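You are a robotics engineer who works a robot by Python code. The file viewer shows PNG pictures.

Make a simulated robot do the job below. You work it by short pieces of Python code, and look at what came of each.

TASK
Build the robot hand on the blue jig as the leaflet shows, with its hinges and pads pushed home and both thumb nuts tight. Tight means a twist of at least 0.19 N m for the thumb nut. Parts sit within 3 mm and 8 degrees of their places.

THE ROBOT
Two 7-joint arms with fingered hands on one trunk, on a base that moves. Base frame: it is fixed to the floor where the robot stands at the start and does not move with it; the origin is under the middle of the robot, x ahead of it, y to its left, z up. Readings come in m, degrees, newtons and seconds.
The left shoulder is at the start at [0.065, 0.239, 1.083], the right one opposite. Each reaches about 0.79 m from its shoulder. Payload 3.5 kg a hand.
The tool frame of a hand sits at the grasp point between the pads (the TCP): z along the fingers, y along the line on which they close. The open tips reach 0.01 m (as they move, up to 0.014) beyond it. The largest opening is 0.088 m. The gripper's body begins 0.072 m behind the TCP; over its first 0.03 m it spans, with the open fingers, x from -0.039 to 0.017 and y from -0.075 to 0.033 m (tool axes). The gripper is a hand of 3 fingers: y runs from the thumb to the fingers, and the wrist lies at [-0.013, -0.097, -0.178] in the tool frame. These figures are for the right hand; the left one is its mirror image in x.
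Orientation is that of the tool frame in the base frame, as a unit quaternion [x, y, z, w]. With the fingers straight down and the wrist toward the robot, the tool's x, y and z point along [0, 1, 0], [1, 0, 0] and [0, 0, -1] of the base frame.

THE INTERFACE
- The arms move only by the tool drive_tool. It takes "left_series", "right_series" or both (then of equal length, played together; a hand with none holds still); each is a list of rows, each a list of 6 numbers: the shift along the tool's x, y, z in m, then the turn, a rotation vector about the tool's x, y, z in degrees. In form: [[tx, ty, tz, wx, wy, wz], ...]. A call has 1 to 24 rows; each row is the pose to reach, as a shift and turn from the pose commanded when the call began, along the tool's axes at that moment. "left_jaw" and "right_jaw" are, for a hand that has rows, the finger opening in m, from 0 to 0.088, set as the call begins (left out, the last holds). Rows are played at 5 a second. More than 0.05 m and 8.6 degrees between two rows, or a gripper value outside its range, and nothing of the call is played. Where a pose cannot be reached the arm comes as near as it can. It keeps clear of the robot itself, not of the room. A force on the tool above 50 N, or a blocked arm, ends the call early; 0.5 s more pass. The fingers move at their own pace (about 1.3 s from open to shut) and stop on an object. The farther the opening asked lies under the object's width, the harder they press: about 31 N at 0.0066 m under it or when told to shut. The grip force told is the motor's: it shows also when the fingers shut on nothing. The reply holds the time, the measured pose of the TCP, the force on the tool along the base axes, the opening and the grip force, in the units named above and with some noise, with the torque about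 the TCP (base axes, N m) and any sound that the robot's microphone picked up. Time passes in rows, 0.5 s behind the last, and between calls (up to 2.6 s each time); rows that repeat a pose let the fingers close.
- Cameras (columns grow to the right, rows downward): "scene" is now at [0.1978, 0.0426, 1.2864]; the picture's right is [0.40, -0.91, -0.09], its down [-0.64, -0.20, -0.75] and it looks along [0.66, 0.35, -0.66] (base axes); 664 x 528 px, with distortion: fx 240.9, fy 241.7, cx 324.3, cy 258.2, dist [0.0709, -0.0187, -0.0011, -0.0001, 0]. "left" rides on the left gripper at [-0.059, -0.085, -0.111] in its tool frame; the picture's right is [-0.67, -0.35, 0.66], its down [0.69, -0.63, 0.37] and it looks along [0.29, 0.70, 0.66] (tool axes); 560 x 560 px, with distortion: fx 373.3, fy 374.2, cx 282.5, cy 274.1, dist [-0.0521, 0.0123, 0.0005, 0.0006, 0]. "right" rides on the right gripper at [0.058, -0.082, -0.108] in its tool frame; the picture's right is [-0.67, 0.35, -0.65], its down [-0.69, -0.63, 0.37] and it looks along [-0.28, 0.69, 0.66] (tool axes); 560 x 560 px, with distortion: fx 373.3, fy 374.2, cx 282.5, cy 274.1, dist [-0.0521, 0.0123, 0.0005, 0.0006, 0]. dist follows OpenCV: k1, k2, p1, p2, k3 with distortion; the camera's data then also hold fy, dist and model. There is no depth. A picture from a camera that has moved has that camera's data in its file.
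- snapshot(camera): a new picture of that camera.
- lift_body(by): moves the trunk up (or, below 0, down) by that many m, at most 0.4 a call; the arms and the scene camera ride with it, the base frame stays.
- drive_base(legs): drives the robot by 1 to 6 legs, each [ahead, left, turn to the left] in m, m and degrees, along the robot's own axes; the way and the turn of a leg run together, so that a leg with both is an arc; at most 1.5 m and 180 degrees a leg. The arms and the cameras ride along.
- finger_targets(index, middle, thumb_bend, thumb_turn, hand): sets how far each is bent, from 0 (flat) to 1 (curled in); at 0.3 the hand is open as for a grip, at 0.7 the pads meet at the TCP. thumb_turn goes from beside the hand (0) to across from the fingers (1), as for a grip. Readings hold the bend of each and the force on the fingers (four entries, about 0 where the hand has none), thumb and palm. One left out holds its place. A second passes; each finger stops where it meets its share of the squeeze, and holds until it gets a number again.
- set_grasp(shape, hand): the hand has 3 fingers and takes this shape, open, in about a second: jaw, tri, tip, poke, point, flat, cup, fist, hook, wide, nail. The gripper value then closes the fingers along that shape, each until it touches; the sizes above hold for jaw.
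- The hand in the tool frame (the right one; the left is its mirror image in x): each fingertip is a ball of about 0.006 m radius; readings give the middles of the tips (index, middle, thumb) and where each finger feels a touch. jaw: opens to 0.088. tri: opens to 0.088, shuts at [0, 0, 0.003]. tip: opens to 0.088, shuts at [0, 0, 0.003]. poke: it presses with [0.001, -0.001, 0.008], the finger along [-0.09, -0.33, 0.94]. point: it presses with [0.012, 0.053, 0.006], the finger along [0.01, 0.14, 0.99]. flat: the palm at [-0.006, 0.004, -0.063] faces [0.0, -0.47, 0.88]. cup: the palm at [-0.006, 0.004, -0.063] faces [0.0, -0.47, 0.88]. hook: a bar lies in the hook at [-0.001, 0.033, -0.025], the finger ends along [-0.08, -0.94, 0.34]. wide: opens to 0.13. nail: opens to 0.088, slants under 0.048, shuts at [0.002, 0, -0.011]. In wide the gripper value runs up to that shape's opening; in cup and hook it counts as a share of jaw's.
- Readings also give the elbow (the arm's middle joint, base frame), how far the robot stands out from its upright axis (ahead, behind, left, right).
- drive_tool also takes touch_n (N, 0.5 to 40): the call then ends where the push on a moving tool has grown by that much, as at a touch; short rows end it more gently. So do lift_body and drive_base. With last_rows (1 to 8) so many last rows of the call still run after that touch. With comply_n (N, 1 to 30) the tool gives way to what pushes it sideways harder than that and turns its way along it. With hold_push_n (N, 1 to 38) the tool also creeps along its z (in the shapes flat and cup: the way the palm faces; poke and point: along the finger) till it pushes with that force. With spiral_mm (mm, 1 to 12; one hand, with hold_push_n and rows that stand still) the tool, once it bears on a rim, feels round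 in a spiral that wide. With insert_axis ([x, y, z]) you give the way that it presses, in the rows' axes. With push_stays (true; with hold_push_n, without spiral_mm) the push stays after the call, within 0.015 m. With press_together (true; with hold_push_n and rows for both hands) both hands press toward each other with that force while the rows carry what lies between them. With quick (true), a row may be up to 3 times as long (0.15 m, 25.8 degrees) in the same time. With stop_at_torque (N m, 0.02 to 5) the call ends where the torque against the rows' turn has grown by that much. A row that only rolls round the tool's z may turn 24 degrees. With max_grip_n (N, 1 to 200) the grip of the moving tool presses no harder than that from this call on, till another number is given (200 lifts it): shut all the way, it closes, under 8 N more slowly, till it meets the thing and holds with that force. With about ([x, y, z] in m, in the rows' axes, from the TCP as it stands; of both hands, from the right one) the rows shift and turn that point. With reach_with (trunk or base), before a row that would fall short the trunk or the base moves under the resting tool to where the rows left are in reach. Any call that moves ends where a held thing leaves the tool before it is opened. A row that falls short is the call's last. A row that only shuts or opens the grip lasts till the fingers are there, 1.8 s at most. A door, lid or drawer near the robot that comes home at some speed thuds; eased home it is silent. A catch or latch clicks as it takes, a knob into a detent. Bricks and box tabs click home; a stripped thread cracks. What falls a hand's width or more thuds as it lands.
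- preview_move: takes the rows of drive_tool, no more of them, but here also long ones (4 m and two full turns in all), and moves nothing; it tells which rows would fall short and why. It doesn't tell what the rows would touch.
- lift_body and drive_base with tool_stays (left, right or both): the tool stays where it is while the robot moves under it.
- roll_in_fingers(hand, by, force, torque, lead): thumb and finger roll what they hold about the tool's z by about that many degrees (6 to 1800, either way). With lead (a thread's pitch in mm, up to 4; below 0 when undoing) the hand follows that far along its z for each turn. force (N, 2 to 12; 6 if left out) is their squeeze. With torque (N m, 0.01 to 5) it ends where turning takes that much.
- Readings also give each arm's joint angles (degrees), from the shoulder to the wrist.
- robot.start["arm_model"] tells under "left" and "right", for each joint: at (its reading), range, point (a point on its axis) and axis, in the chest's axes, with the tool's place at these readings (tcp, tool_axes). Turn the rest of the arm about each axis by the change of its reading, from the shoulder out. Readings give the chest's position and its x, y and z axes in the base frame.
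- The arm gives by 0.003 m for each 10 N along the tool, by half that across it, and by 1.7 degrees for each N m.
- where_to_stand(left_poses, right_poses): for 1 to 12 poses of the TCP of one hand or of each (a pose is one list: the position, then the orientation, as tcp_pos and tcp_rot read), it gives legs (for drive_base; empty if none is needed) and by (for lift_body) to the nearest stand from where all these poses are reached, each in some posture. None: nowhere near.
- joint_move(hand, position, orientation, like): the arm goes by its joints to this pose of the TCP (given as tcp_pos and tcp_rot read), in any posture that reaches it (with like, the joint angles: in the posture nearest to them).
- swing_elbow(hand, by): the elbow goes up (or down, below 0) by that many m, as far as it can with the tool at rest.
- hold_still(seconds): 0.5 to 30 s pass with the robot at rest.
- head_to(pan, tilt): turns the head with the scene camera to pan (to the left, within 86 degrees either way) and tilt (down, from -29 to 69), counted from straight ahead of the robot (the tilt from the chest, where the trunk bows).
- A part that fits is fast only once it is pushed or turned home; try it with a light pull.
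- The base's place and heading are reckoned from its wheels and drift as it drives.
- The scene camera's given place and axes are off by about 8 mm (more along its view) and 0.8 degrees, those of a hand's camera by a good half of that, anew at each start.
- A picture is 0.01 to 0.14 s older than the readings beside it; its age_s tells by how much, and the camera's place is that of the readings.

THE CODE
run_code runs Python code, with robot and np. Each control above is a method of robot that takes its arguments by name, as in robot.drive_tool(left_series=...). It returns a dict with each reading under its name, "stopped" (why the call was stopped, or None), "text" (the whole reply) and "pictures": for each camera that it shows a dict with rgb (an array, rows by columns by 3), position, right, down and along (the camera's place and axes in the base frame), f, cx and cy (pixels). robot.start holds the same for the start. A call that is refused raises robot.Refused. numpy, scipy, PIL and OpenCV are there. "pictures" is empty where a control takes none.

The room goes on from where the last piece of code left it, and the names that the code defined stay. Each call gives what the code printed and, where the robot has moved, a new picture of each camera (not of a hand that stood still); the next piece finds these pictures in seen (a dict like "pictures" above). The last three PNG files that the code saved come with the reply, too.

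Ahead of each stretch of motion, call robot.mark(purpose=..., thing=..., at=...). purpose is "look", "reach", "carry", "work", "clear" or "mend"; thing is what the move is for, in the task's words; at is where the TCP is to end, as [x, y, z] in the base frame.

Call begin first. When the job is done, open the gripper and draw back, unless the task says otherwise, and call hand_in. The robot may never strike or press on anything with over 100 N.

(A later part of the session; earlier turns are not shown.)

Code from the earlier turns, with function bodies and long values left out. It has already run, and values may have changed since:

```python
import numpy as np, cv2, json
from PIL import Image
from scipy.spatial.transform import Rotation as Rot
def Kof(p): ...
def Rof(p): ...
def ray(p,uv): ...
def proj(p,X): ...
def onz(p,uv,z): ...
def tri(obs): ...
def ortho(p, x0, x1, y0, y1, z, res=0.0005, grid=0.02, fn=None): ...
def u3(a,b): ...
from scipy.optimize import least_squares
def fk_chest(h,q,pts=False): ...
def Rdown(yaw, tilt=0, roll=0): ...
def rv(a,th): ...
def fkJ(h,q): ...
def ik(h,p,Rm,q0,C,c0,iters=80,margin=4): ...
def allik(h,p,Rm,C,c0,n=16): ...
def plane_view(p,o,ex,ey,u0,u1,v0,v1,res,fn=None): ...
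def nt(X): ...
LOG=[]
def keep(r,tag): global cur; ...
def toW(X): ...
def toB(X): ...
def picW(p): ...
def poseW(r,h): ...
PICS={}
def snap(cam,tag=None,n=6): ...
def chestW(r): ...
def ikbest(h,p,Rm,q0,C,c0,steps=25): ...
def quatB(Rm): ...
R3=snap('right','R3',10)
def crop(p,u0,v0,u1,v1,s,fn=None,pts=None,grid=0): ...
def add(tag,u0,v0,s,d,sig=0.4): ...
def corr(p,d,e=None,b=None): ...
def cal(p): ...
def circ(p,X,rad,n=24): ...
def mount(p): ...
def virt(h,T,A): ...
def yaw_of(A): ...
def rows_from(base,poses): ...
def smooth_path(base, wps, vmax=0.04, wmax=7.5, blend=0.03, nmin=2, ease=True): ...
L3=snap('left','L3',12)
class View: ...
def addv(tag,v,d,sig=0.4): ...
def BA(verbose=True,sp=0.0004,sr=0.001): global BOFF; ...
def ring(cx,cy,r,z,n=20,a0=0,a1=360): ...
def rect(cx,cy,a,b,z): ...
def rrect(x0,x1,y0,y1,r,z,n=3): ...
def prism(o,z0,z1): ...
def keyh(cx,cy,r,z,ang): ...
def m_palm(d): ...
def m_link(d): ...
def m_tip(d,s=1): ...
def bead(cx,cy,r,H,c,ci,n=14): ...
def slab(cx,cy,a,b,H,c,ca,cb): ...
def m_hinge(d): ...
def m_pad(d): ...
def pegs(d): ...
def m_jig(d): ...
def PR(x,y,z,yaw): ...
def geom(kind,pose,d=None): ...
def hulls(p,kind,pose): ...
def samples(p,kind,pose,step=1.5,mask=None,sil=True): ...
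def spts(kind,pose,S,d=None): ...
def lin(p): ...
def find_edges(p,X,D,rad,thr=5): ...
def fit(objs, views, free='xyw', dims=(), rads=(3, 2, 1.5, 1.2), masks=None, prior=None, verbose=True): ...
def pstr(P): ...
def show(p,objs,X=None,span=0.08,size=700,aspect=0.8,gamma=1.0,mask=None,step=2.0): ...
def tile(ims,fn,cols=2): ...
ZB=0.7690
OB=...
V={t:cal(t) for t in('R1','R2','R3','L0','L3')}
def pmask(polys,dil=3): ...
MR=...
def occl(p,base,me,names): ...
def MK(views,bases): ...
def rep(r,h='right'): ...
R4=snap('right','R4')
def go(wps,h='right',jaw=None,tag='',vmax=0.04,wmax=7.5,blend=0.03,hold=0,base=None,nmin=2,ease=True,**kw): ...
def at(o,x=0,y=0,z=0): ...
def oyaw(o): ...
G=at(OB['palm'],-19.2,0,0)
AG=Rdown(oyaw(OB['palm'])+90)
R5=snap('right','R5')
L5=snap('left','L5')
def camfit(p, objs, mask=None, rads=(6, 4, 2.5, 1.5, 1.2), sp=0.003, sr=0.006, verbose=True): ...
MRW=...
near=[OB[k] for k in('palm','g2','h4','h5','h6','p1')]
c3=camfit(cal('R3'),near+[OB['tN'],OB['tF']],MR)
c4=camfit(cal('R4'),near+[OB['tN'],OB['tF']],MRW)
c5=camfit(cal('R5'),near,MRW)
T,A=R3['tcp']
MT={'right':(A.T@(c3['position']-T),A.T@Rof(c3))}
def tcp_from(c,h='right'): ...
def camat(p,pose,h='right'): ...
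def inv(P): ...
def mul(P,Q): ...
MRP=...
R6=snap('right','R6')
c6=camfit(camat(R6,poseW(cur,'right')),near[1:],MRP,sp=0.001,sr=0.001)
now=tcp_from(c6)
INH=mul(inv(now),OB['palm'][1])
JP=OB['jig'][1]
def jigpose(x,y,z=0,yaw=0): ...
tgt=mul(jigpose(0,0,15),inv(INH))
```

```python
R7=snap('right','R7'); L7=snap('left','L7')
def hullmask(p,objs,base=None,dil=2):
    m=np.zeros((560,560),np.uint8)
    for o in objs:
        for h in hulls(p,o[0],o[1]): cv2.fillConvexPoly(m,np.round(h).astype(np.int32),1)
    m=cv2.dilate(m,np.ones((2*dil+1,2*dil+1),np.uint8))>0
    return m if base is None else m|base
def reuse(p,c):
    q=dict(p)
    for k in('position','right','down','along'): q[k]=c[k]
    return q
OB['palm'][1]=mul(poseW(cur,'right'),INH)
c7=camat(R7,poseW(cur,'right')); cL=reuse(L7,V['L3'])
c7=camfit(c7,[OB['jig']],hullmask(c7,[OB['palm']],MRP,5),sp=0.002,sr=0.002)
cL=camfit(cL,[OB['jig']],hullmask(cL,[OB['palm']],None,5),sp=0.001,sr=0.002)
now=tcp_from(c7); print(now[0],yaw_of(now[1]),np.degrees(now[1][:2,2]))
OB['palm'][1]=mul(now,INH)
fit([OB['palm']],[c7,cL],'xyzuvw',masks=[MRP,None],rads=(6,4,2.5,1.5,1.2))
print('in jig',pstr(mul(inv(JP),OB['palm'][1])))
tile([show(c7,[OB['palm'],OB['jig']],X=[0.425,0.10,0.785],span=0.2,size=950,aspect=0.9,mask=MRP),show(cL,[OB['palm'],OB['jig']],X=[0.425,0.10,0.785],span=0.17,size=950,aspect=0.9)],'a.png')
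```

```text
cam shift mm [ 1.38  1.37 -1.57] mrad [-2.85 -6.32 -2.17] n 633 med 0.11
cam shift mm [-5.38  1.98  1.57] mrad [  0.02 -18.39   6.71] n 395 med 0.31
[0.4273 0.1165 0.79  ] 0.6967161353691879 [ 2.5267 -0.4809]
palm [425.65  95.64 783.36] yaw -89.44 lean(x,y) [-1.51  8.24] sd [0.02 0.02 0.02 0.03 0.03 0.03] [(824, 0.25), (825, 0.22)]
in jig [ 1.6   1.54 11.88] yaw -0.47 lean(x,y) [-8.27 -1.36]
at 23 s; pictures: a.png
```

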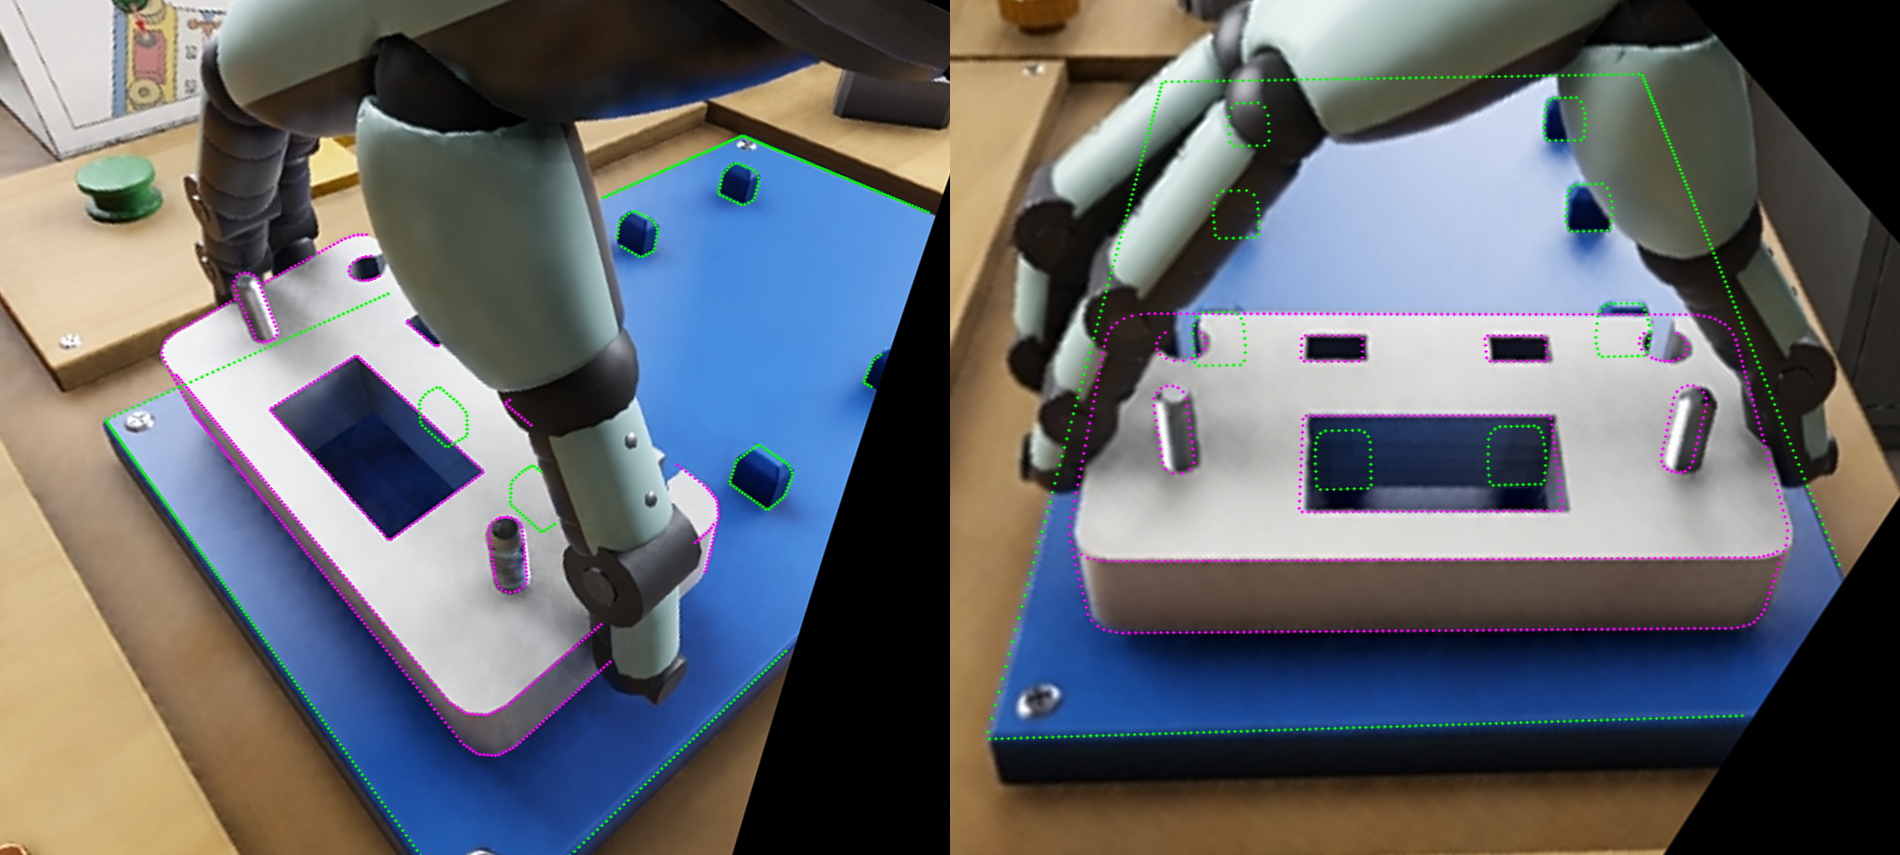

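```python
for tag,r in LOG[4:]: print(tag,toW(r['left_tcp_pos']),r['left_tcp_rot'],toW(r['chest position']),r['left_joint angles'])
print(L3['position'],L7['position'],L3['along'],L7['along'])
a=L3['rgb'].astype(float); b=L7['rgb'].astype(float)
Image.fromarray(cv2.resize(np.dstack([a[...,1],b[...,1],b[...,1]]).astype(np.uint8),None,fx=2,fy=2)).save('a.png')
```

```text
left to watch [0.501  0.2111 0.844 ] [0.981, 0.183, 0.012, 0.068] [0.0085 0.0003 1.1777] [38.2, 48.1, -30.3, 83.1, 118.8, -81.1, -40.8]
wide [0.5016 0.2111 0.8435] [0.981, 0.183, 0.012, 0.068] [0.0089 0.0001 1.1777] [38.3, 48.2, -30.3, 83.2, 119.0, -81.2, -40.7]
to palm [0.5016 0.2112 0.8432] [0.981, 0.183, 0.012, 0.068] [0.0087 0.0003 1.1777] [38.3, 48.1, -30.3, 83.1, 118.9, -81.2, -40.8]
grip palm [0.5015 0.2111 0.8432] [0.981, 0.183, 0.012, 0.068] [0.0085 0.0002 1.1777] [38.3, 48.1, -30.3, 83.1, 118.9, -81.2, -40.8]
carry palm [0.5007 0.2113 0.8436] [0.981, 0.183, 0.012, 0.069] [0.0079 0.0022 1.1807] [38.2, 47.7, -30.4, 82.6, 118.7, -81.1, -41.2]
[0.4286 0.2999 0.9409] [0.4281 0.3023 0.9407] [ 0.391  -0.7313 -0.5588] [ 0.3909 -0.7323 -0.5577]
at 23 s; pictures: a.png
```

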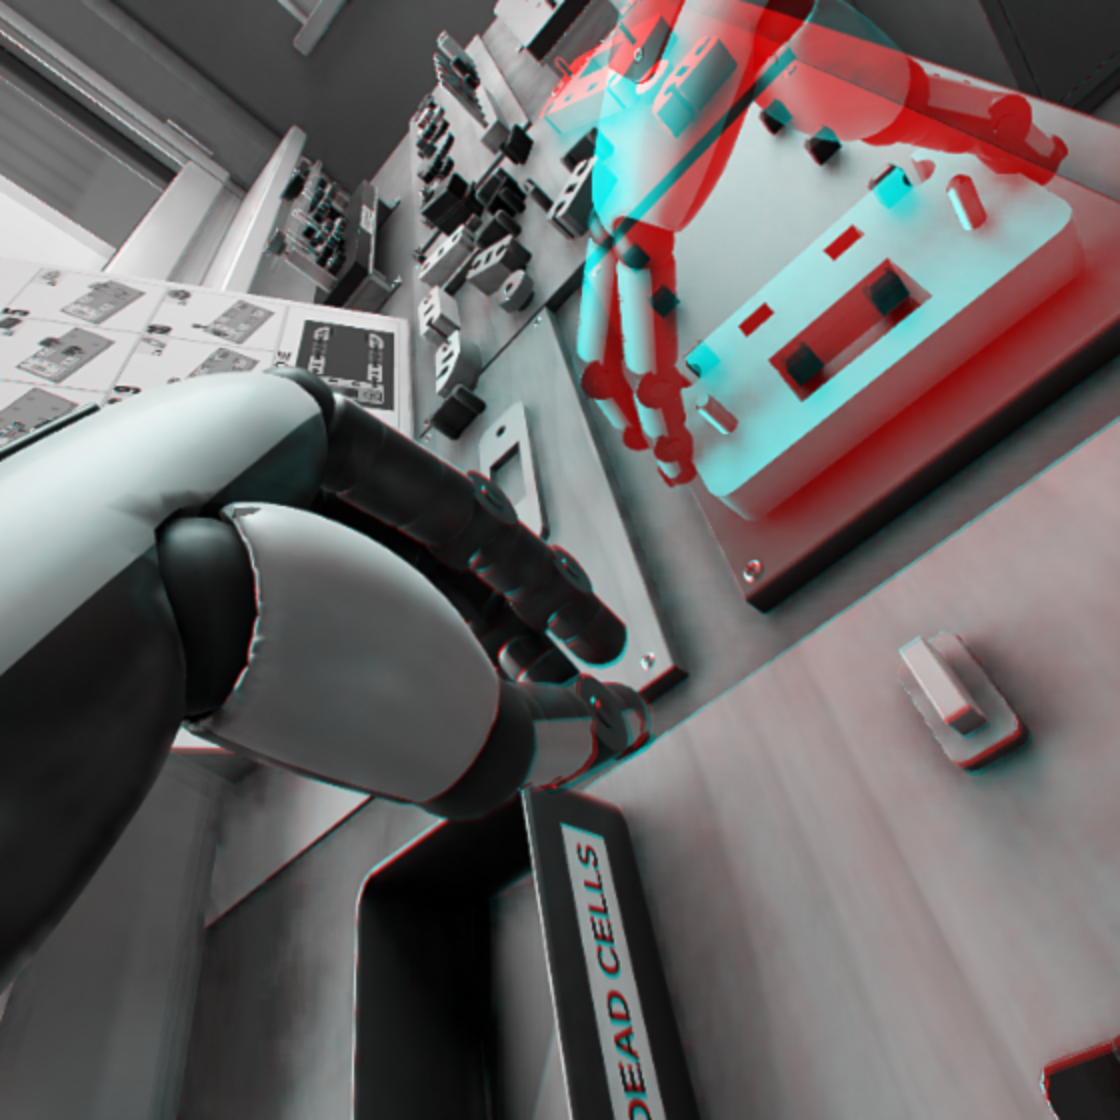

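```python
cL3=V['L3']
def norm_gray(p):
    g=cv2.cvtColor(p['rgb'],cv2.COLOR_RGB2GRAY).astype(np.float32); g=np.log(g+12)
    g=cv2.GaussianBlur(g,(0,0),0.8)-cv2.GaussianBlur(g,(0,0),5); return np.clip(128+g*130,0,255).astype(np.uint8)
g3=norm_gray(L3)
sm=np.zeros((560,560),np.uint8)
for pl in ([(0,135),(205,160),(205,200),(150,175),(0,205)],[(130,60),(240,10),(215,110),(195,150),(130,145)],[(270,400),(300,400),(345,555),(190,555),(190,445)],[(440,305),(490,305),(525,385),(480,395)],[(520,520),(556,520),(556,556),(520,556)],[(362,272),(395,272),(395,312),(362,312)],[(316,322),(348,322),(348,350),(332,350)],[(205,100),(290,90),(280,170),(275,270),(245,225),(210,215)]):
    cv2.fillPoly(sm,[np.array(pl,np.int32)],255)
F0=cv2.goodFeaturesToTrack(g3,250,0.03,6,mask=sm).reshape(-1,2)
d=ray(cL3,F0); tt=(0.778-cL3['position'][2])/np.minimum(d[:,2],-1e-3)
nl=np.array([np.cos(np.radians(30)),0,-np.sin(np.radians(30))]); tl=(np.array([0.655,0,0.775])-cL3['position'])@nl/np.maximum(d@nl,1e-3)
isleaf=(F0[:,0]<206)&(F0[:,1]>140)&(F0[:,1]<230); tt=np.where(isleaf,tl,np.minimum(tt,1.2)); FX=cL3['position']+d*tt[:,None]
def leftcam(p,verbose=True):
    g=norm_gray(p); lk=dict(winSize=(13,13),maxLevel=1,criteria=(3,40,0.005))
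    F1,st,er=cv2.calcOpticalFlowPyrLK(g3,g,F0.astype(np.float32),None,**lk); ok=(st.ravel()==1)&(er.ravel()<12)
    q=reuse(p,cL3); cam=lambda x:corr(q,np.zeros(6),x*1e-3)
    s=least_squares(lambda x:np.r_[((proj(cam(x),FX[ok])-F1[ok])/0.15).ravel(),x[:3]/2,x[3:]/4],np.zeros(6),loss='cauchy')
    if verbose: print('left cam shift',s.x.round(2),'n',ok.sum(),'med %.2f'%np.median(np.linalg.norm(proj(cam(s.x),FX[ok])-F1[ok],axis=1)))
    return cam(s.x)
cL=leftcam(L7)
P=OB['palm'][1]
for vs,ms in(([c7],[MRP]),([cL],[None]),([c7,cL],[MRP,None])):
    o=['palm',P]; fit([o],vs,'xyzuvw',masks=ms,verbose=False); print('in jig',pstr(mul(inv(JP),o[1])))
OB['palm'][1]=o[1]
print(cal(R7)['position'],c7['position'])
tile([show(c7,[OB['palm'],OB['jig']],X=[0.425,0.10,0.785],span=0.2,size=950,aspect=0.9,mask=MRP),show(cL,[OB['palm'],OB['jig']],X=[0.425,0.10,0.785],span=0.17,size=950,aspect=0.9)],'a.png')
```

```text
left cam shift [ 0.15  1.46  0.12 -1.08  1.17 -0.95] n 189 med 0.09
in jig [ 1.6   1.59 11.9 ] yaw -0.37 lean(x,y) [-8.42 -1.04]
in jig [ 2.18  1.96 10.76] yaw -0.39 lean(x,y) [-8.19 -0.95]
in jig [ 1.75  2.11 11.18] yaw -0.25 lean(x,y) [-8.23 -1.33]
[0.3287 0.1753 0.9047] [0.3281 0.1769 0.9045]
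at 23 s; pictures: a.png
```

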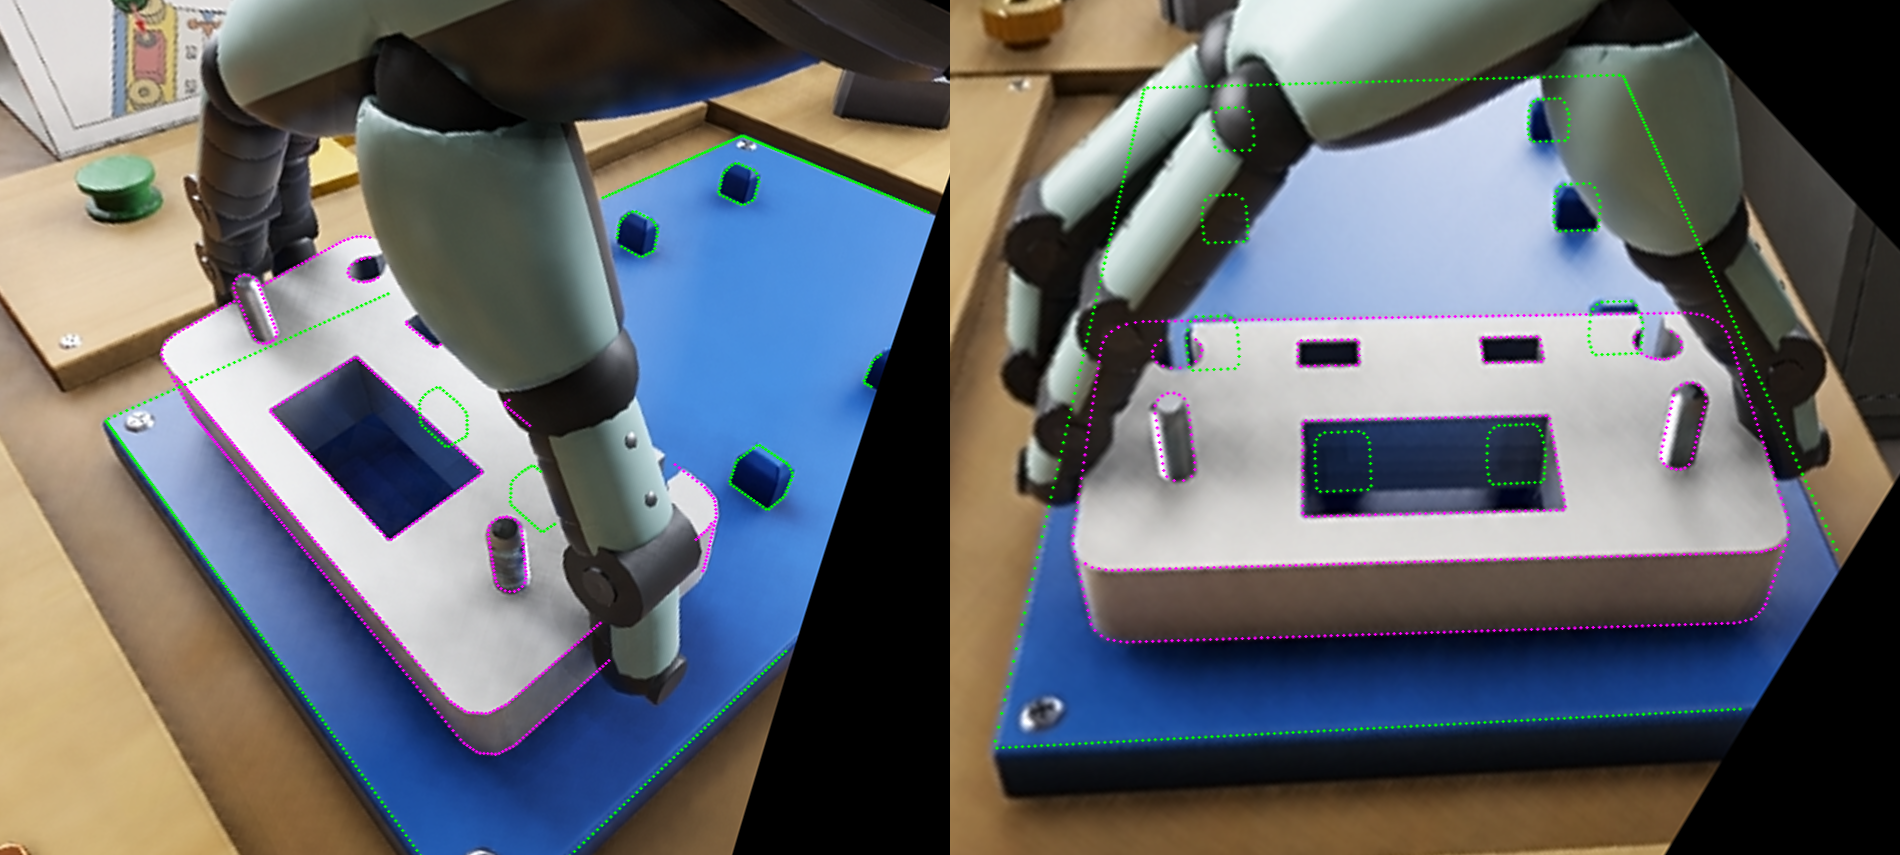

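```python
INH=mul(inv(now),OB['palm'][1])
tgt=mul(jigpose(0,0,13.5),inv(INH)); print(tgt[0],np.degrees(tgt[1][:2,2]))
r=go([tgt],base=now,tag='level palm',nmin=3)
def measure(name,kind_mask,others,INH,verbose=True,span=0.17,rads=(4,2.5,1.5,1.2),fn='a.png',tag=None):
    global cR,cL
    pR=snap('right',tag and 'R'+tag); pL=snap('left',tag and 'L'+tag); o=OB[name]
    cR=camat(pR,poseW(cur,'right')); o[1]=mul(poseW(cur,'right'),INH)
    cR=camfit(cR,[OB[k] for k in others],hullmask(cR,[o],kind_mask,5),sp=0.002,sr=0.002,verbose=verbose)
    cL=leftcam(pL,verbose); now=tcp_from(cR); o[1]=mul(now,INH)
    fit([o],[cR,cL],'xyzuvw',masks=[kind_mask,None],rads=rads,verbose=verbose)
    print('in jig',pstr(mul(inv(JP),o[1])),'| tcp',(now[0]*1000).round(1))
    if fn: tile([show(cR,[o]+[OB[k] for k in others],span=span,size=800,mask=kind_mask),show(cL,[o],span=span,size=800)],fn)
    return now,mul(inv(now),o[1])
now,INH=measure('palm',MRP,['jig'],INH,tag='8')
```

```text
[0.4253 0.117  0.7952] [1.0285 7.728 ]
t 23.9 stop: None | tcp [424.  115.9 794.8] yaw 0.85 lean [0.89 7.63] F [ 0.3  0.2 -0.6] M [ 0.    0.02 -0.01] w 0.1043 grip 15.3 
   ff [8.4, 6.5, 0.0, 0.0, 14.6, 0.0] tips [[5.5, 59.5, -2.6], [-9.1, 58.3, -1.7], [-0.7, -60.6, -4.0]] q [41.9, 1.0, -59.7, 88.2, 28.0, -100.4, 105.8]
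   extra {'right_touch': [[0.0046, 0.0544, -0.006], [-0.0084, 0.0548, -0.0005], [-0.0013, -0.0566, -0.0082]], "right joints allow a turn about the tool's z of": [20.0, -70.0]}
cam shift mm [ 1.4   0.96 -1.34] mrad [-5.63 -3.65  0.54] n 580 med 0.13
left cam shift [ 0.3   1.12  0.16 -1.08  1.32 -1.07] n 185 med 0.09
palm [424.68  96.35 782.93] yaw -87.93 lean(x,y) [-0.36 -2.14] sd [0.02 0.01 0.02 0.02 0.02 0.01] [(826, 0.16), (838, 0.12)]
in jig [ 0.87  0.59 11.45] yaw 1.03 lean(x,y) [ 2.13 -0.4 ] | tcp [425.9 116.2 794.1]
at 24 s; pictures: scene, right, a.png
```

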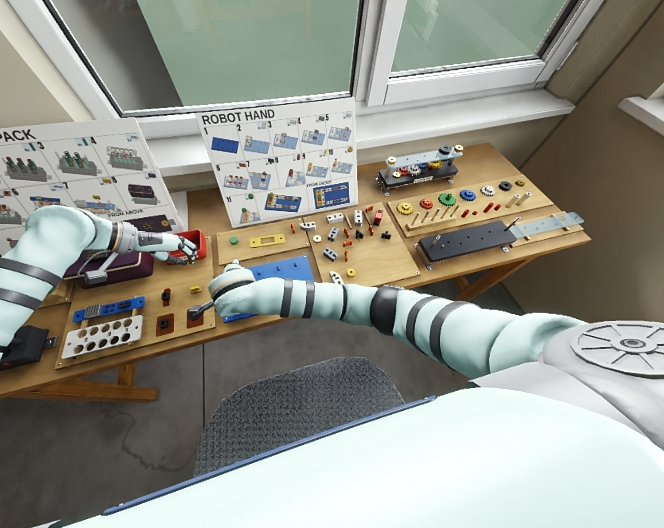

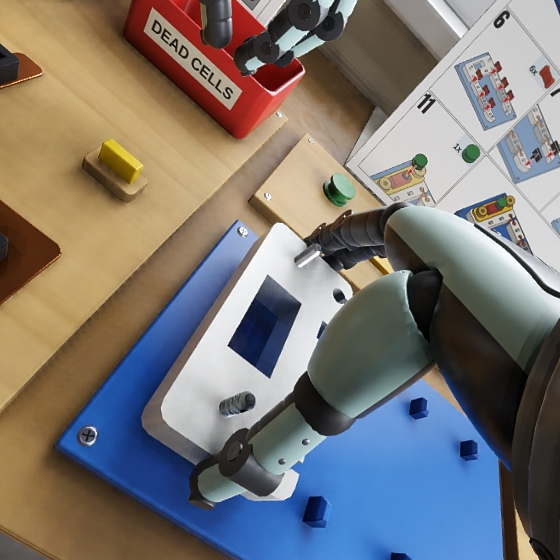

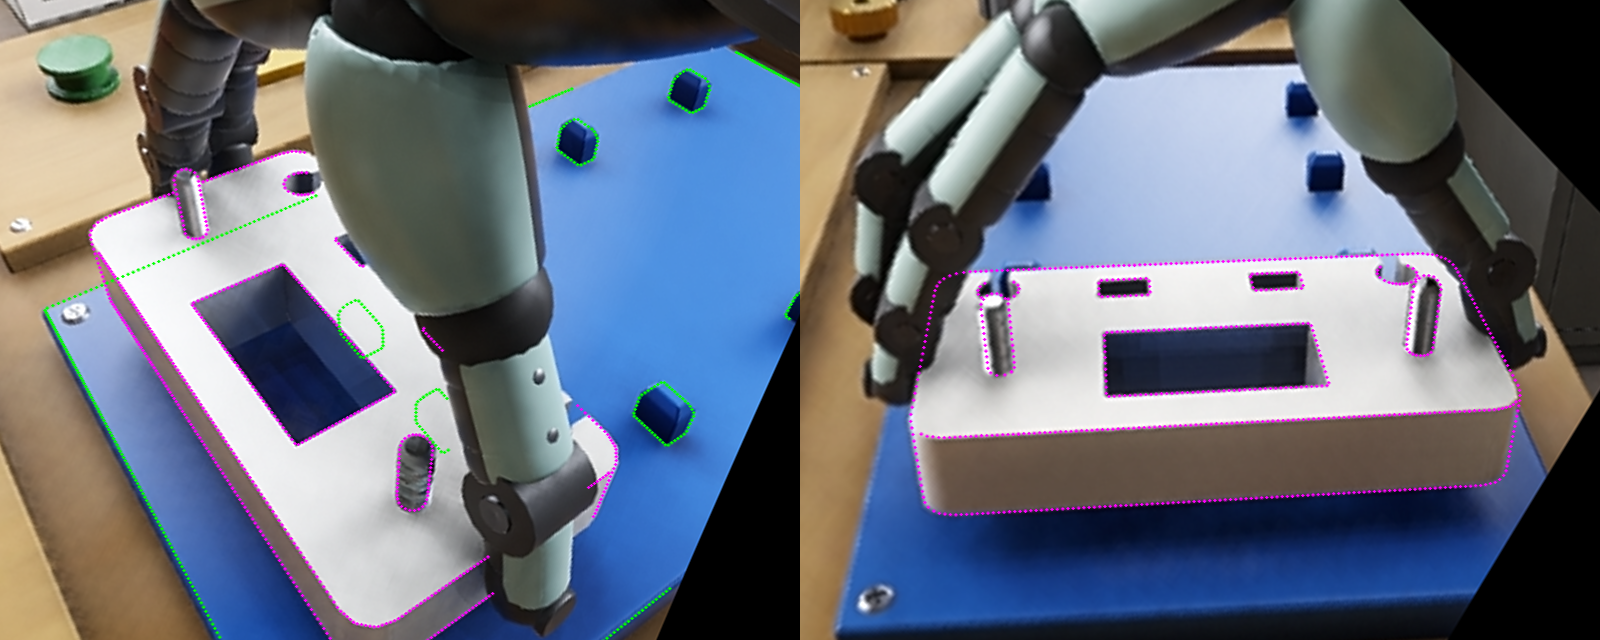

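```python
t1=mul(jigpose(0,0,11.0),inv(INH)); t2=mul(jigpose(0,0,-0.7),inv(INH))
pl=[t1,t1]+[(t1[0]+(t2[0]-t1[0])*s,t2[1]) for s in np.linspace(0,1,7)[1:]]
r=keep(robot.drive_tool(right_series=rows_from(now,pl),touch_n=8),'palm down'); rep(r)
now,INH=measure('palm',MRP,['jig'],INH,tag='9')
```

```text
t 25.8 stop: None | tcp [423.5 117.4 781.3] yaw -0.25 lean [0.51 5.81] F [ 1.7 -1.1  0. ] M [ 0.01 -0.05  0.04] w 0.1053 grip 15.0 
   ff [7.6, 6.8, 0.0, 0.0, 12.9, 0.0] tips [[5.5, 59.5, -2.6], [-9.1, 58.3, -1.7], [-0.7, -60.6, -4.0]] q [42.6, -0.3, -60.9, 84.7, 27.8, -100.8, 107.5]
   extra {'right_touch': [[0.0054, 0.0542, -0.0072], [-0.0096, 0.0536, -0.0012], [-0.0014, -0.0547, -0.0085]], "right joints allow a turn about the tool's z of": [20.0, -80.0]}
cam shift mm [2.03 0.55 0.23] mrad [ 0.53 -2.69 -2.61] n 473 med 0.12
left cam shift [ 0.39  1.45  0.04 -1.21  1.54 -0.86] n 190 med 0.09
palm [424.27  97.39 771.48] yaw -89.22 lean(x,y) [-0.3   0.03] sd [0.02 0.01 0.02 0.03 0.02 0.02] [(826, 0.22), (819, 0.1)]
in jig [-0.18  0.2   0.  ] yaw -0.26 lean(x,y) [-0.03 -0.3 ] | tcp [425.7 117.8 781.8]
at 26 s; pictures: scene, right, a.png
```

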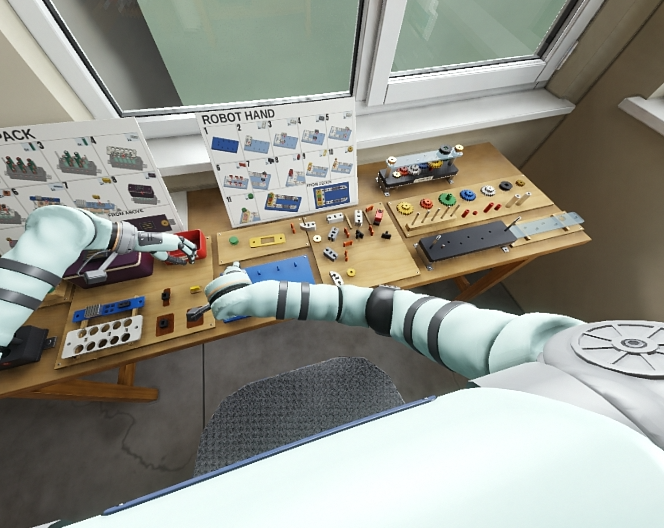

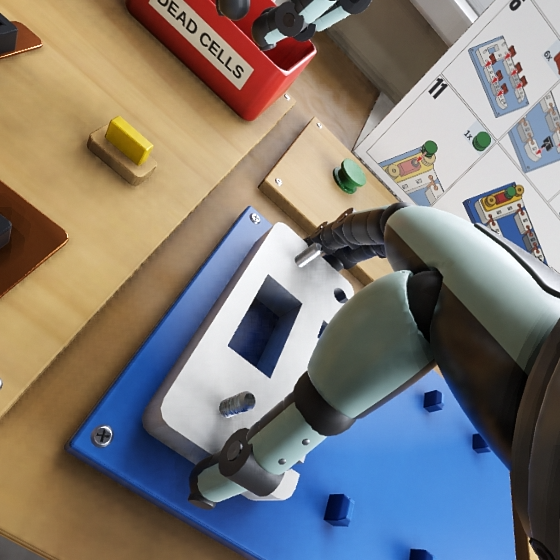

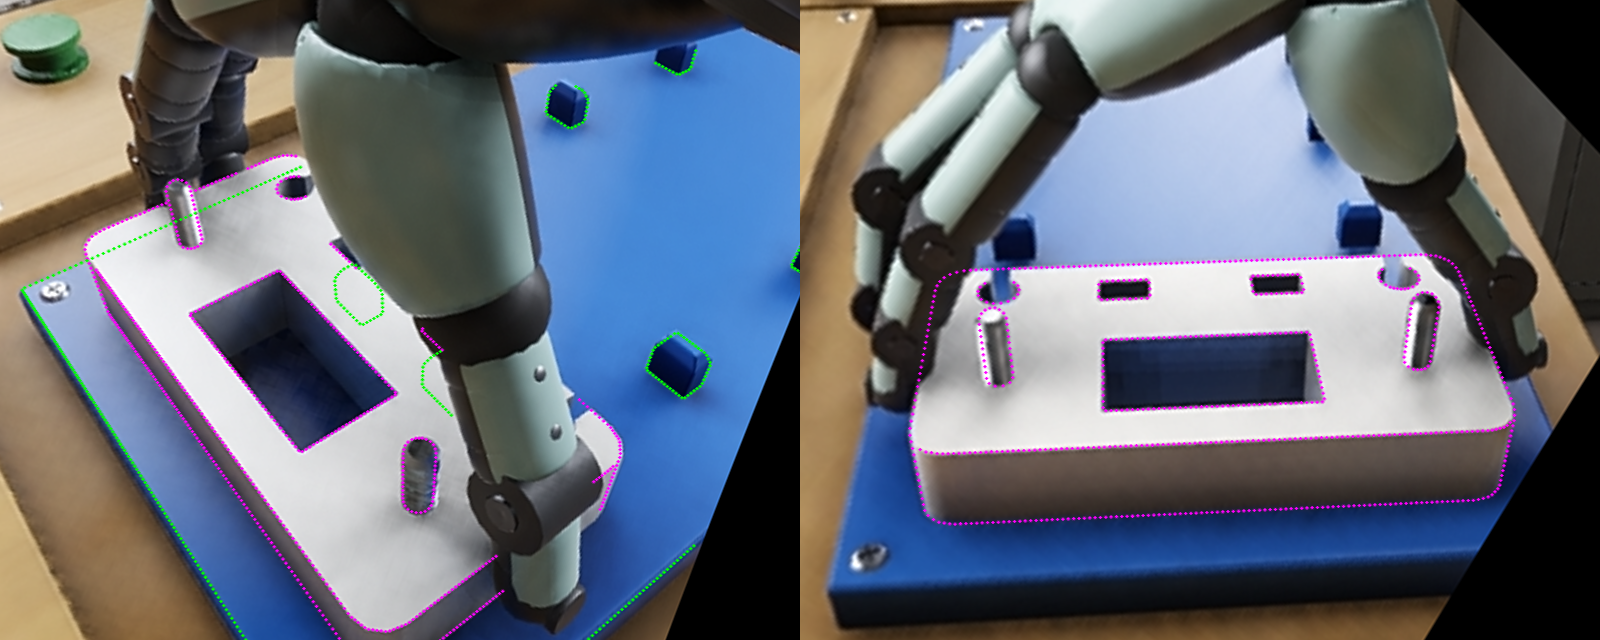

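```python
OB['palm'][1]=jigpose(0,0,0)
robot.mark(purpose='clear',thing='palm',at=list(toB(now[0]+[0,0,0.05])))
pl=[now,now]+smooth_path(now,[(now[0]+[0,0,0.03],now[1]),(now[0]+[0.012,-0.02,0.058],Rdown(0))],vmax=0.025,blend=0.015)
r=keep(robot.drive_tool(right_series=rows_from(now,pl),right_jaw=0.125),'release palm'); rep(r)
base=pl[-1]
G=at(OB['w1']); G[2]=0.7845; AG=Rdown(oyaw(OB['w1'])+90)
robot.mark(purpose='reach',thing='white link',at=list(toB(G)))
r=go([(G+[-0.005,0.01,0.05],AG),(G+[0,0,0.02],AG),(G,AG)],base=base,jaw=0.04,tag='to w1',blend=0.02)
```

```text
t 29.0 stop: None | tcp [435.8  96.1 840.3] yaw 0.16 lean [-0.2 -0.3] F [-0.7  0.2  0.4] M [-0.    0.03 -0.03] w 0.1242 grip 0.0 
   ff [0.0, 0.0, 0.0, 0.0, 0.0, 0.1] tips [[4.6, 68.1, -10.4], [-9.2, 68.6, -9.0], [0.1, -69.1, -10.6]] q [45.6, -1.1, -54.3, 90.7, 37.6, -118.6, 106.2]
   extra {"right joints allow a turn about the tool's z of": [20.0, -160.0]}
t 31.7 stop: None | tcp [ 604.5 -204.8  788.1] yaw 1.95 lean [-0.27 -0.22] F [-0.5 -0.3  0.1] M [ 0.    0.01 -0.02] w 0.0392 grip 0.0 
   ff [0.1, 0.0, 0.1, 0.0, 0.1, 0.1] tips [[6.0, 26.0, 2.3], [-9.3, 26.5, 3.4], [0.3, -27.3, 3.7]] q [44.8, 35.7, -41.9, 77.0, 46.7, -68.0, 59.7]
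   extra {"right joints allow a turn about the tool's z of": [90.0, -80.0]}
at 32 s; pictures: scene, right
```

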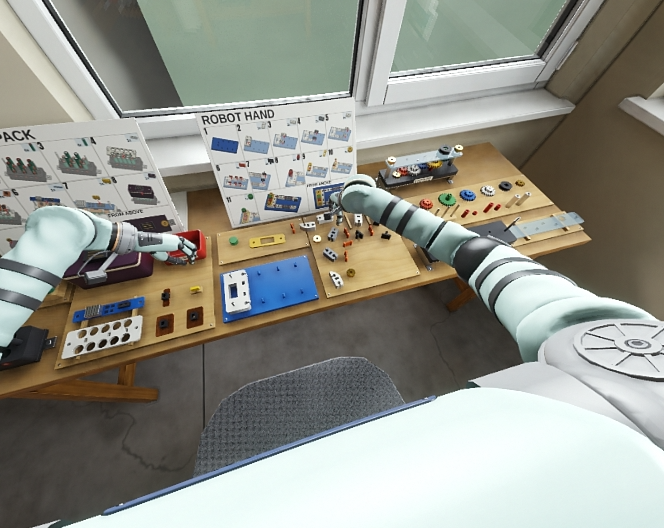

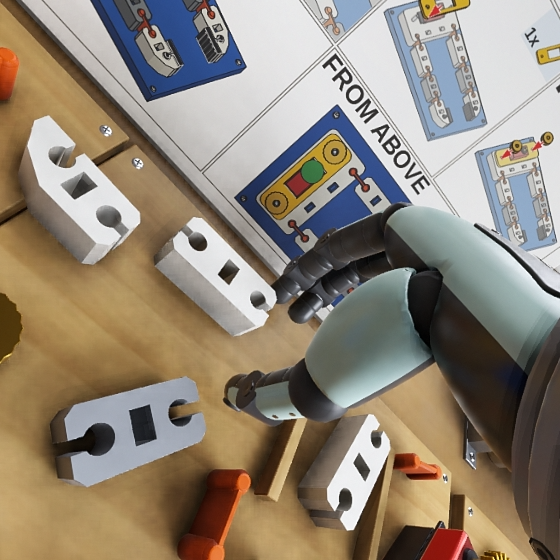

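```python
R10=snap('right','R10'); L10=snap('left','L10')
print(R10['position'],cal(R10)['position'],camat(R10,poseW(cur,'right'))['position'],tcp_from(cal(R10))[0])
cL=leftcam(L10)
al=[OB[k] for k in('w1','w2','g2','tF','h4','h2')]
tile([show(cal(R10),al,X=[0.59,-0.2,0.78],span=0.24,size=900,aspect=0.9),show(cL,al,X=[0.59,-0.2,0.8],span=0.2,size=900,aspect=0.9)],'a.png')
```

```text
[ 0.5215 -0.149   0.8949] [ 0.5118 -0.1463  0.9052] [ 0.5098 -0.1471  0.9075] [ 0.6066 -0.2042  0.7859]
left cam shift [ 0.27  0.87  0.35 -0.47  1.41 -0.96] n 147 med 0.08
at 32 s; pictures: a.png
```

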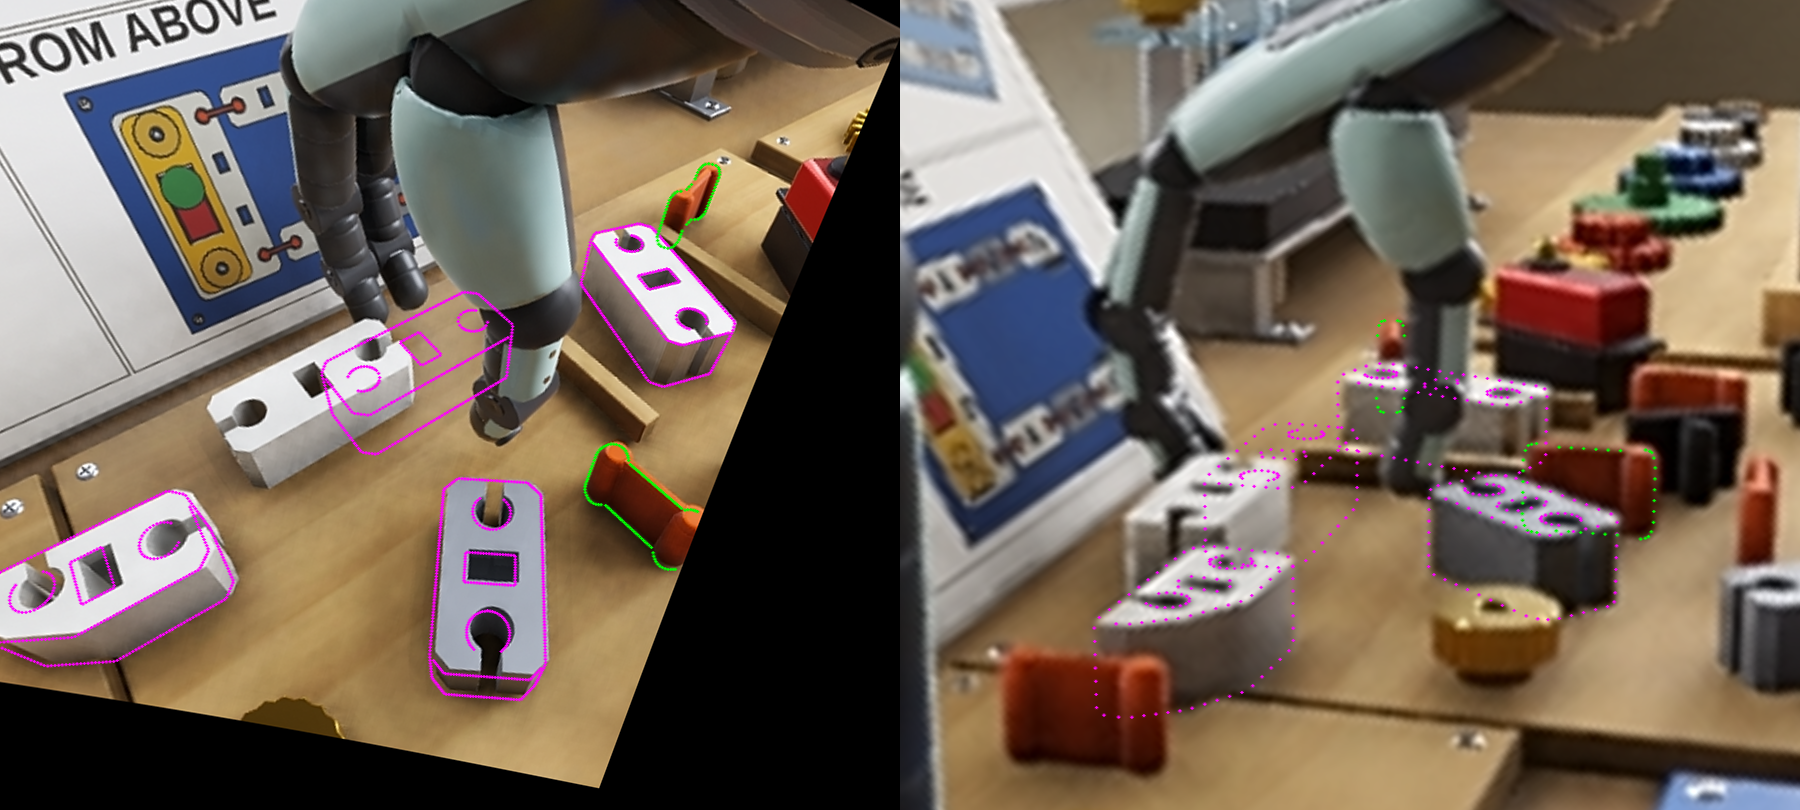

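```python
ims=[View(leftcam(PICS[t],False),[0.6,-0.17,0.785],0.13,560,0.8).im for t in('L3','L9','L10')]
MR40=pmask([[(560,262),(470,214),(400,200),(335,228),(290,262),(272,290),(288,305),(290,322),(325,315),(304,355),(285,370),(255,368),(228,376),(221,398),(240,412),(275,428),(302,418),(330,424),(345,406),(433,362),(445,395),(510,470),(520,560),(560,560)]])
st_=[OB[k] for k in('w2','g2','tF','h4')]
c10=camfit(cal(R10),st_,MR40); now=tcp_from(c10); print(now[0],yaw_of(now[1]))
X=onz(c10,[(228.5,270.5),(197,241),(259,299)],0.787); print(X)
OB['w1'][1]=PR(X[0,0],X[0,1],ZB,np.degrees(np.arctan2(*(X[2]-X[1])[[1,0]])))
fit([OB['w1']],[c10],'xyw',masks=[MR40])
ims.append(show(c10,st_+[OB['w1']],X=[0.59,-0.19,0.78],span=0.22,size=560,aspect=0.8,mask=MR40))
tile(ims,'a.png')
print(LOG[-1][1]['text'][-900:])
```

```text
cam shift mm [-1.04  1.16  0.65] mrad [ 0.79 -4.94  1.21] n 1531 med 0.23
[ 0.6063 -0.2029  0.787 ] 2.06323141792246
[[ 0.6137 -0.1708  0.787 ]
 [ 0.6124 -0.153   0.787 ]
 [ 0.615  -0.1894  0.787 ]]
white [ 613.5  -171.09  769.  ] yaw -87.47 lean(x,y) [0. 0.] sd [0.01 0.02 0.06] [(413, 0.18)]
]
left_elbow: [0.1812, 0.9096, 1.02]
right_tcp_pos: [0.6926, 0.3753, 0.7881]
right_tcp_rot: [0.609, 0.793, -0.003, 0.0]
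right_wrist_force: [-0.4, -0.4, 0.1]
right_wrist_torque: [0.0, 0.01, -0.02]
right_width: 0.0392
right_grip_force: 0.0
right_shape: wide
right_bend: [0.52, 0.52, 0.53, 1.0]
right_finger forces: [0.1, 0.0, 0.1, 0.0, 0.1, 0.1]
right_fingertips: [[0.006, 0.026, 0.0023], [-0.0093, 0.0265, 0.0034], [0.0003, -0.0273, 0.0037]]
right_joint angles: [44.8, 35.7, -41.9, 77.0, 46.7, -68.0, 59.7]
right_elbow: [0.3931, 0.1413, 0.998]
right joints allow a turn about the tool's z of: [90.0, -80.0]
trunk travel left (down, up): [-0.256, 0.199]
robot x, y, heading: [0.0575, 0.4387, 13.0]
stands out: [0.657, 0.233, 0.508, 0.447]
chest position: [0.0639, 0.443, 1.1803]
chest axes: [[0.9687, 0.2233, -0.1081], [-0.2246, 0.9744, -0.0004], [0.1052, 0.0247, 0.9941]]
head pan, tilt: [-15.1, 51.9]
at 32 s; pictures: a.png
```

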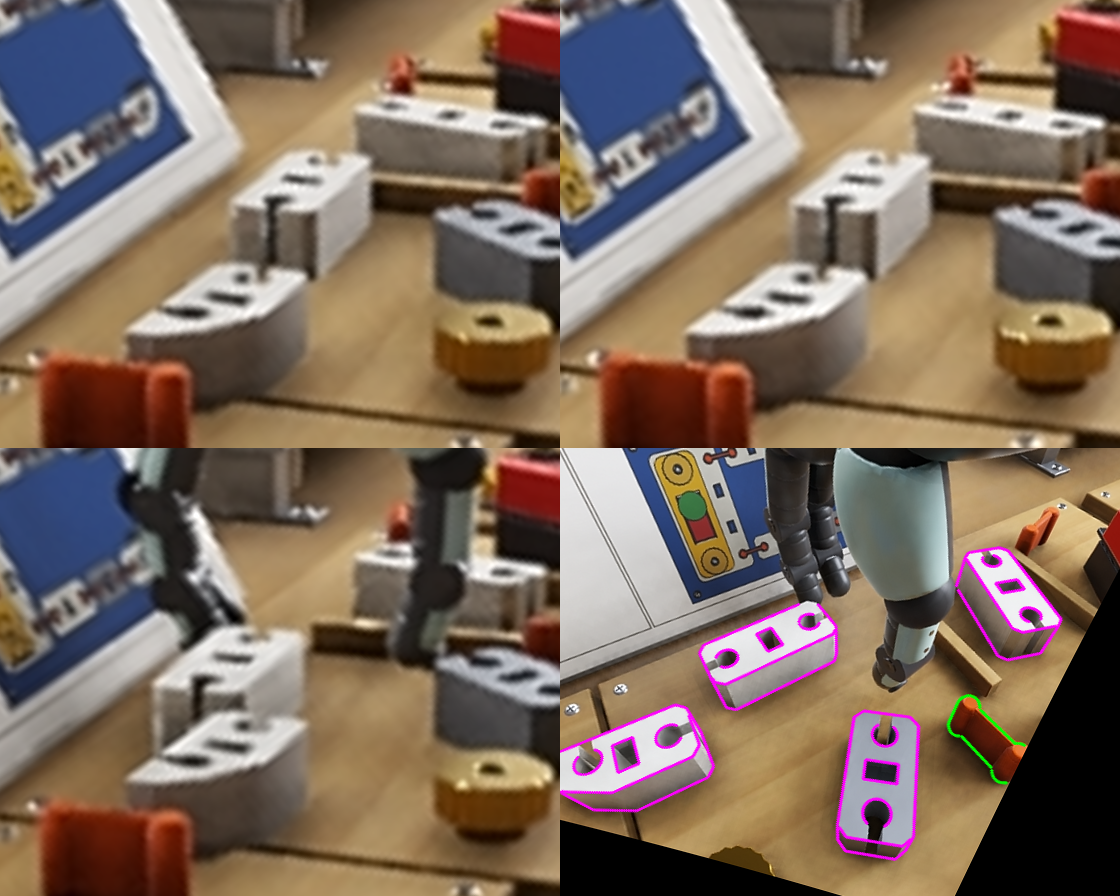

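```python
def c7x(a,b): return ((a+.5)/7-.5+140,(b+.5)/7-.5+300)
print(tri([(c10,(234,197)),(cal('L0'),u3(847,610)),(cal('R2'),c7x(926,242))]))
print(tri([(c10,(337,104)),(cal('R2'),c7x(1118,88))]))
# side outline of the hand in the tool's y-z plane, from the left camera
T,A=now
im=plane_view(cL,T,-A[:,1],-A[:,2],-0.07,0.07,-0.03,0.11,0.00015)
im=np.ascontiguousarray(im)
for a in range(-60,70,10):
    for b in range(-20,110,10): cv2.drawMarker(im,(int((a+70)/0.15),int((110-b)/0.15)),(0,255,0) if a and b else (255,0,0),cv2.MARKER_CROSS,7,1)
Image.fromarray(im).save('a.png')
```

```text
(array([ 0.6597, -0.1516,  0.7762]), [0.99, 0.33, 0.23])
(array([ 0.694 , -0.151 ,  0.8351]), [0.3, 0.08])
at 32 s; pictures: a.png
```

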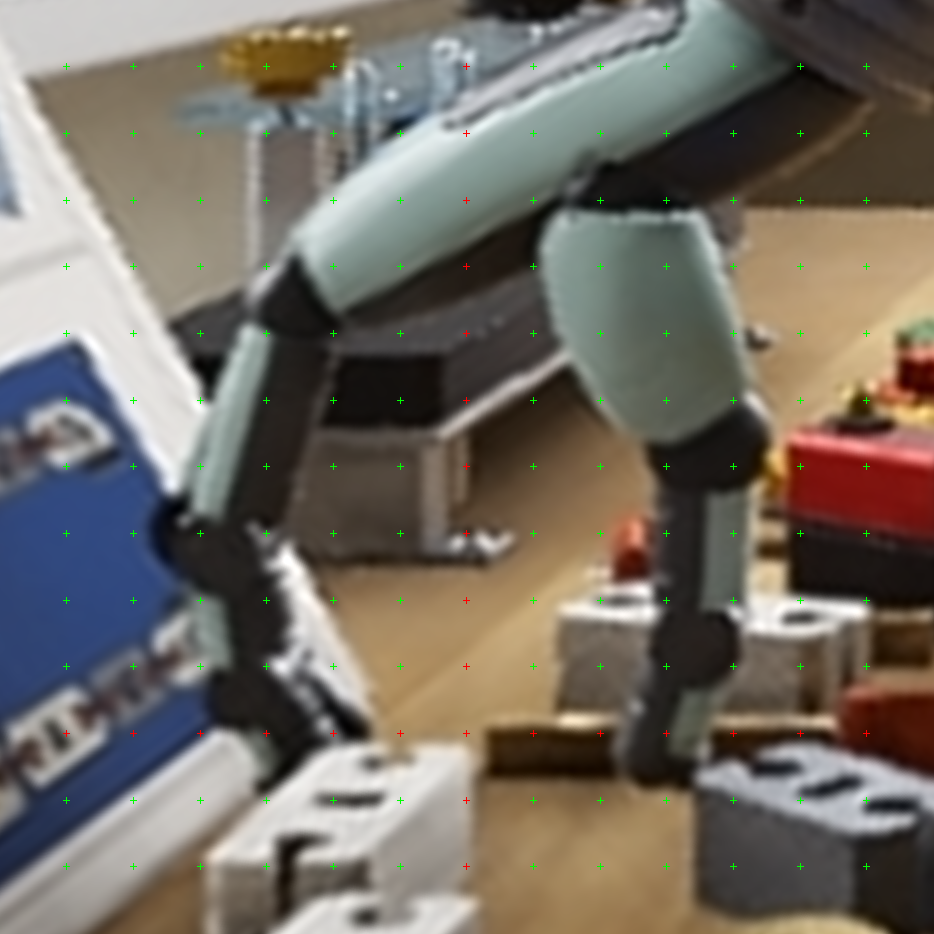

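```python
G=at(OB['w1']); G[2]=0.7845; AG=Rdown(oyaw(OB['w1'])+90)
robot.mark(purpose='reach',thing='white link',at=list(toB(G)))
r=go([(np.array([G[0]-0.0005,now[0][1]+0.003,0.7865]),AG),(G,AG)],base=now,vmax=0.012,blend=0.003,tag='to w1 again')
def locate(name,others,mask,fn='a.png',tag=None,span=0.16,rads=(6,4,2.5,1.5,1.2)):
    global cR
    pR=snap('right',tag and 'R'+tag); o=OB[name]
    cR=camfit(cal(pR),[OB[k] for k in others],lambda q:occl(cal(pR),mask,q,list(OB)),sp=0.0015,sr=0.003); now=tcp_from(cR)
    fit([o],[cR],'xyw',masks=[occl(cR,mask,o,list(OB))],rads=rads)
    I=mul(inv(now),o[1]); print('tcp',(now[0]*1000).round(1),'yaw %.2f'%yaw_of(now[1]),'| part in tool',(I[0]*1000).round(1),'dyaw %.2f'%(oyaw(o)-yaw_of(now[1])))
    if fn: Image.fromarray(show(cR,[o]+[OB[k] for k in others],span=span,size=800,mask=mask)).save(fn)
    return now
now=locate('w1',['w2','g2','tF','h4'],MR40,tag='11')
```

```text
t 33.1 stop: None | tcp [ 611.  -171.9  783.8] yaw 2.44 lean [-0.23  0.1 ] F [ 0.1 -0.2  0.5] M [ 0.02 -0.01 -0.02] w 0.0392 grip 0.1 
   ff [0.0, 0.1, 0.1, 0.0, 0.1, 0.0] tips [[6.0, 26.0, 2.3], [-9.3, 26.5, 3.4], [0.3, -27.3, 3.7]] q [47.2, 30.8, -42.9, 73.1, 44.5, -68.2, 60.8]
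   extra {"right joints allow a turn about the tool's z of": [80.0, -70.0]}
cam shift mm [-1.35  1.67  1.33] mrad [ 1.43 -6.3   1.64] n 1313 med 0.22
white [ 613.51 -171.2   769.  ] yaw -87.40 lean(x,y) [0. 0.] sd [0.02 0.02 0.1 ] [(267, 0.15)]
tcp [ 614.1 -168.6  783.3] yaw 2.48 | part in tool [-2.6 -0.7 14.3] dyaw -89.88
at 33 s; pictures: scene, right, a.png
```

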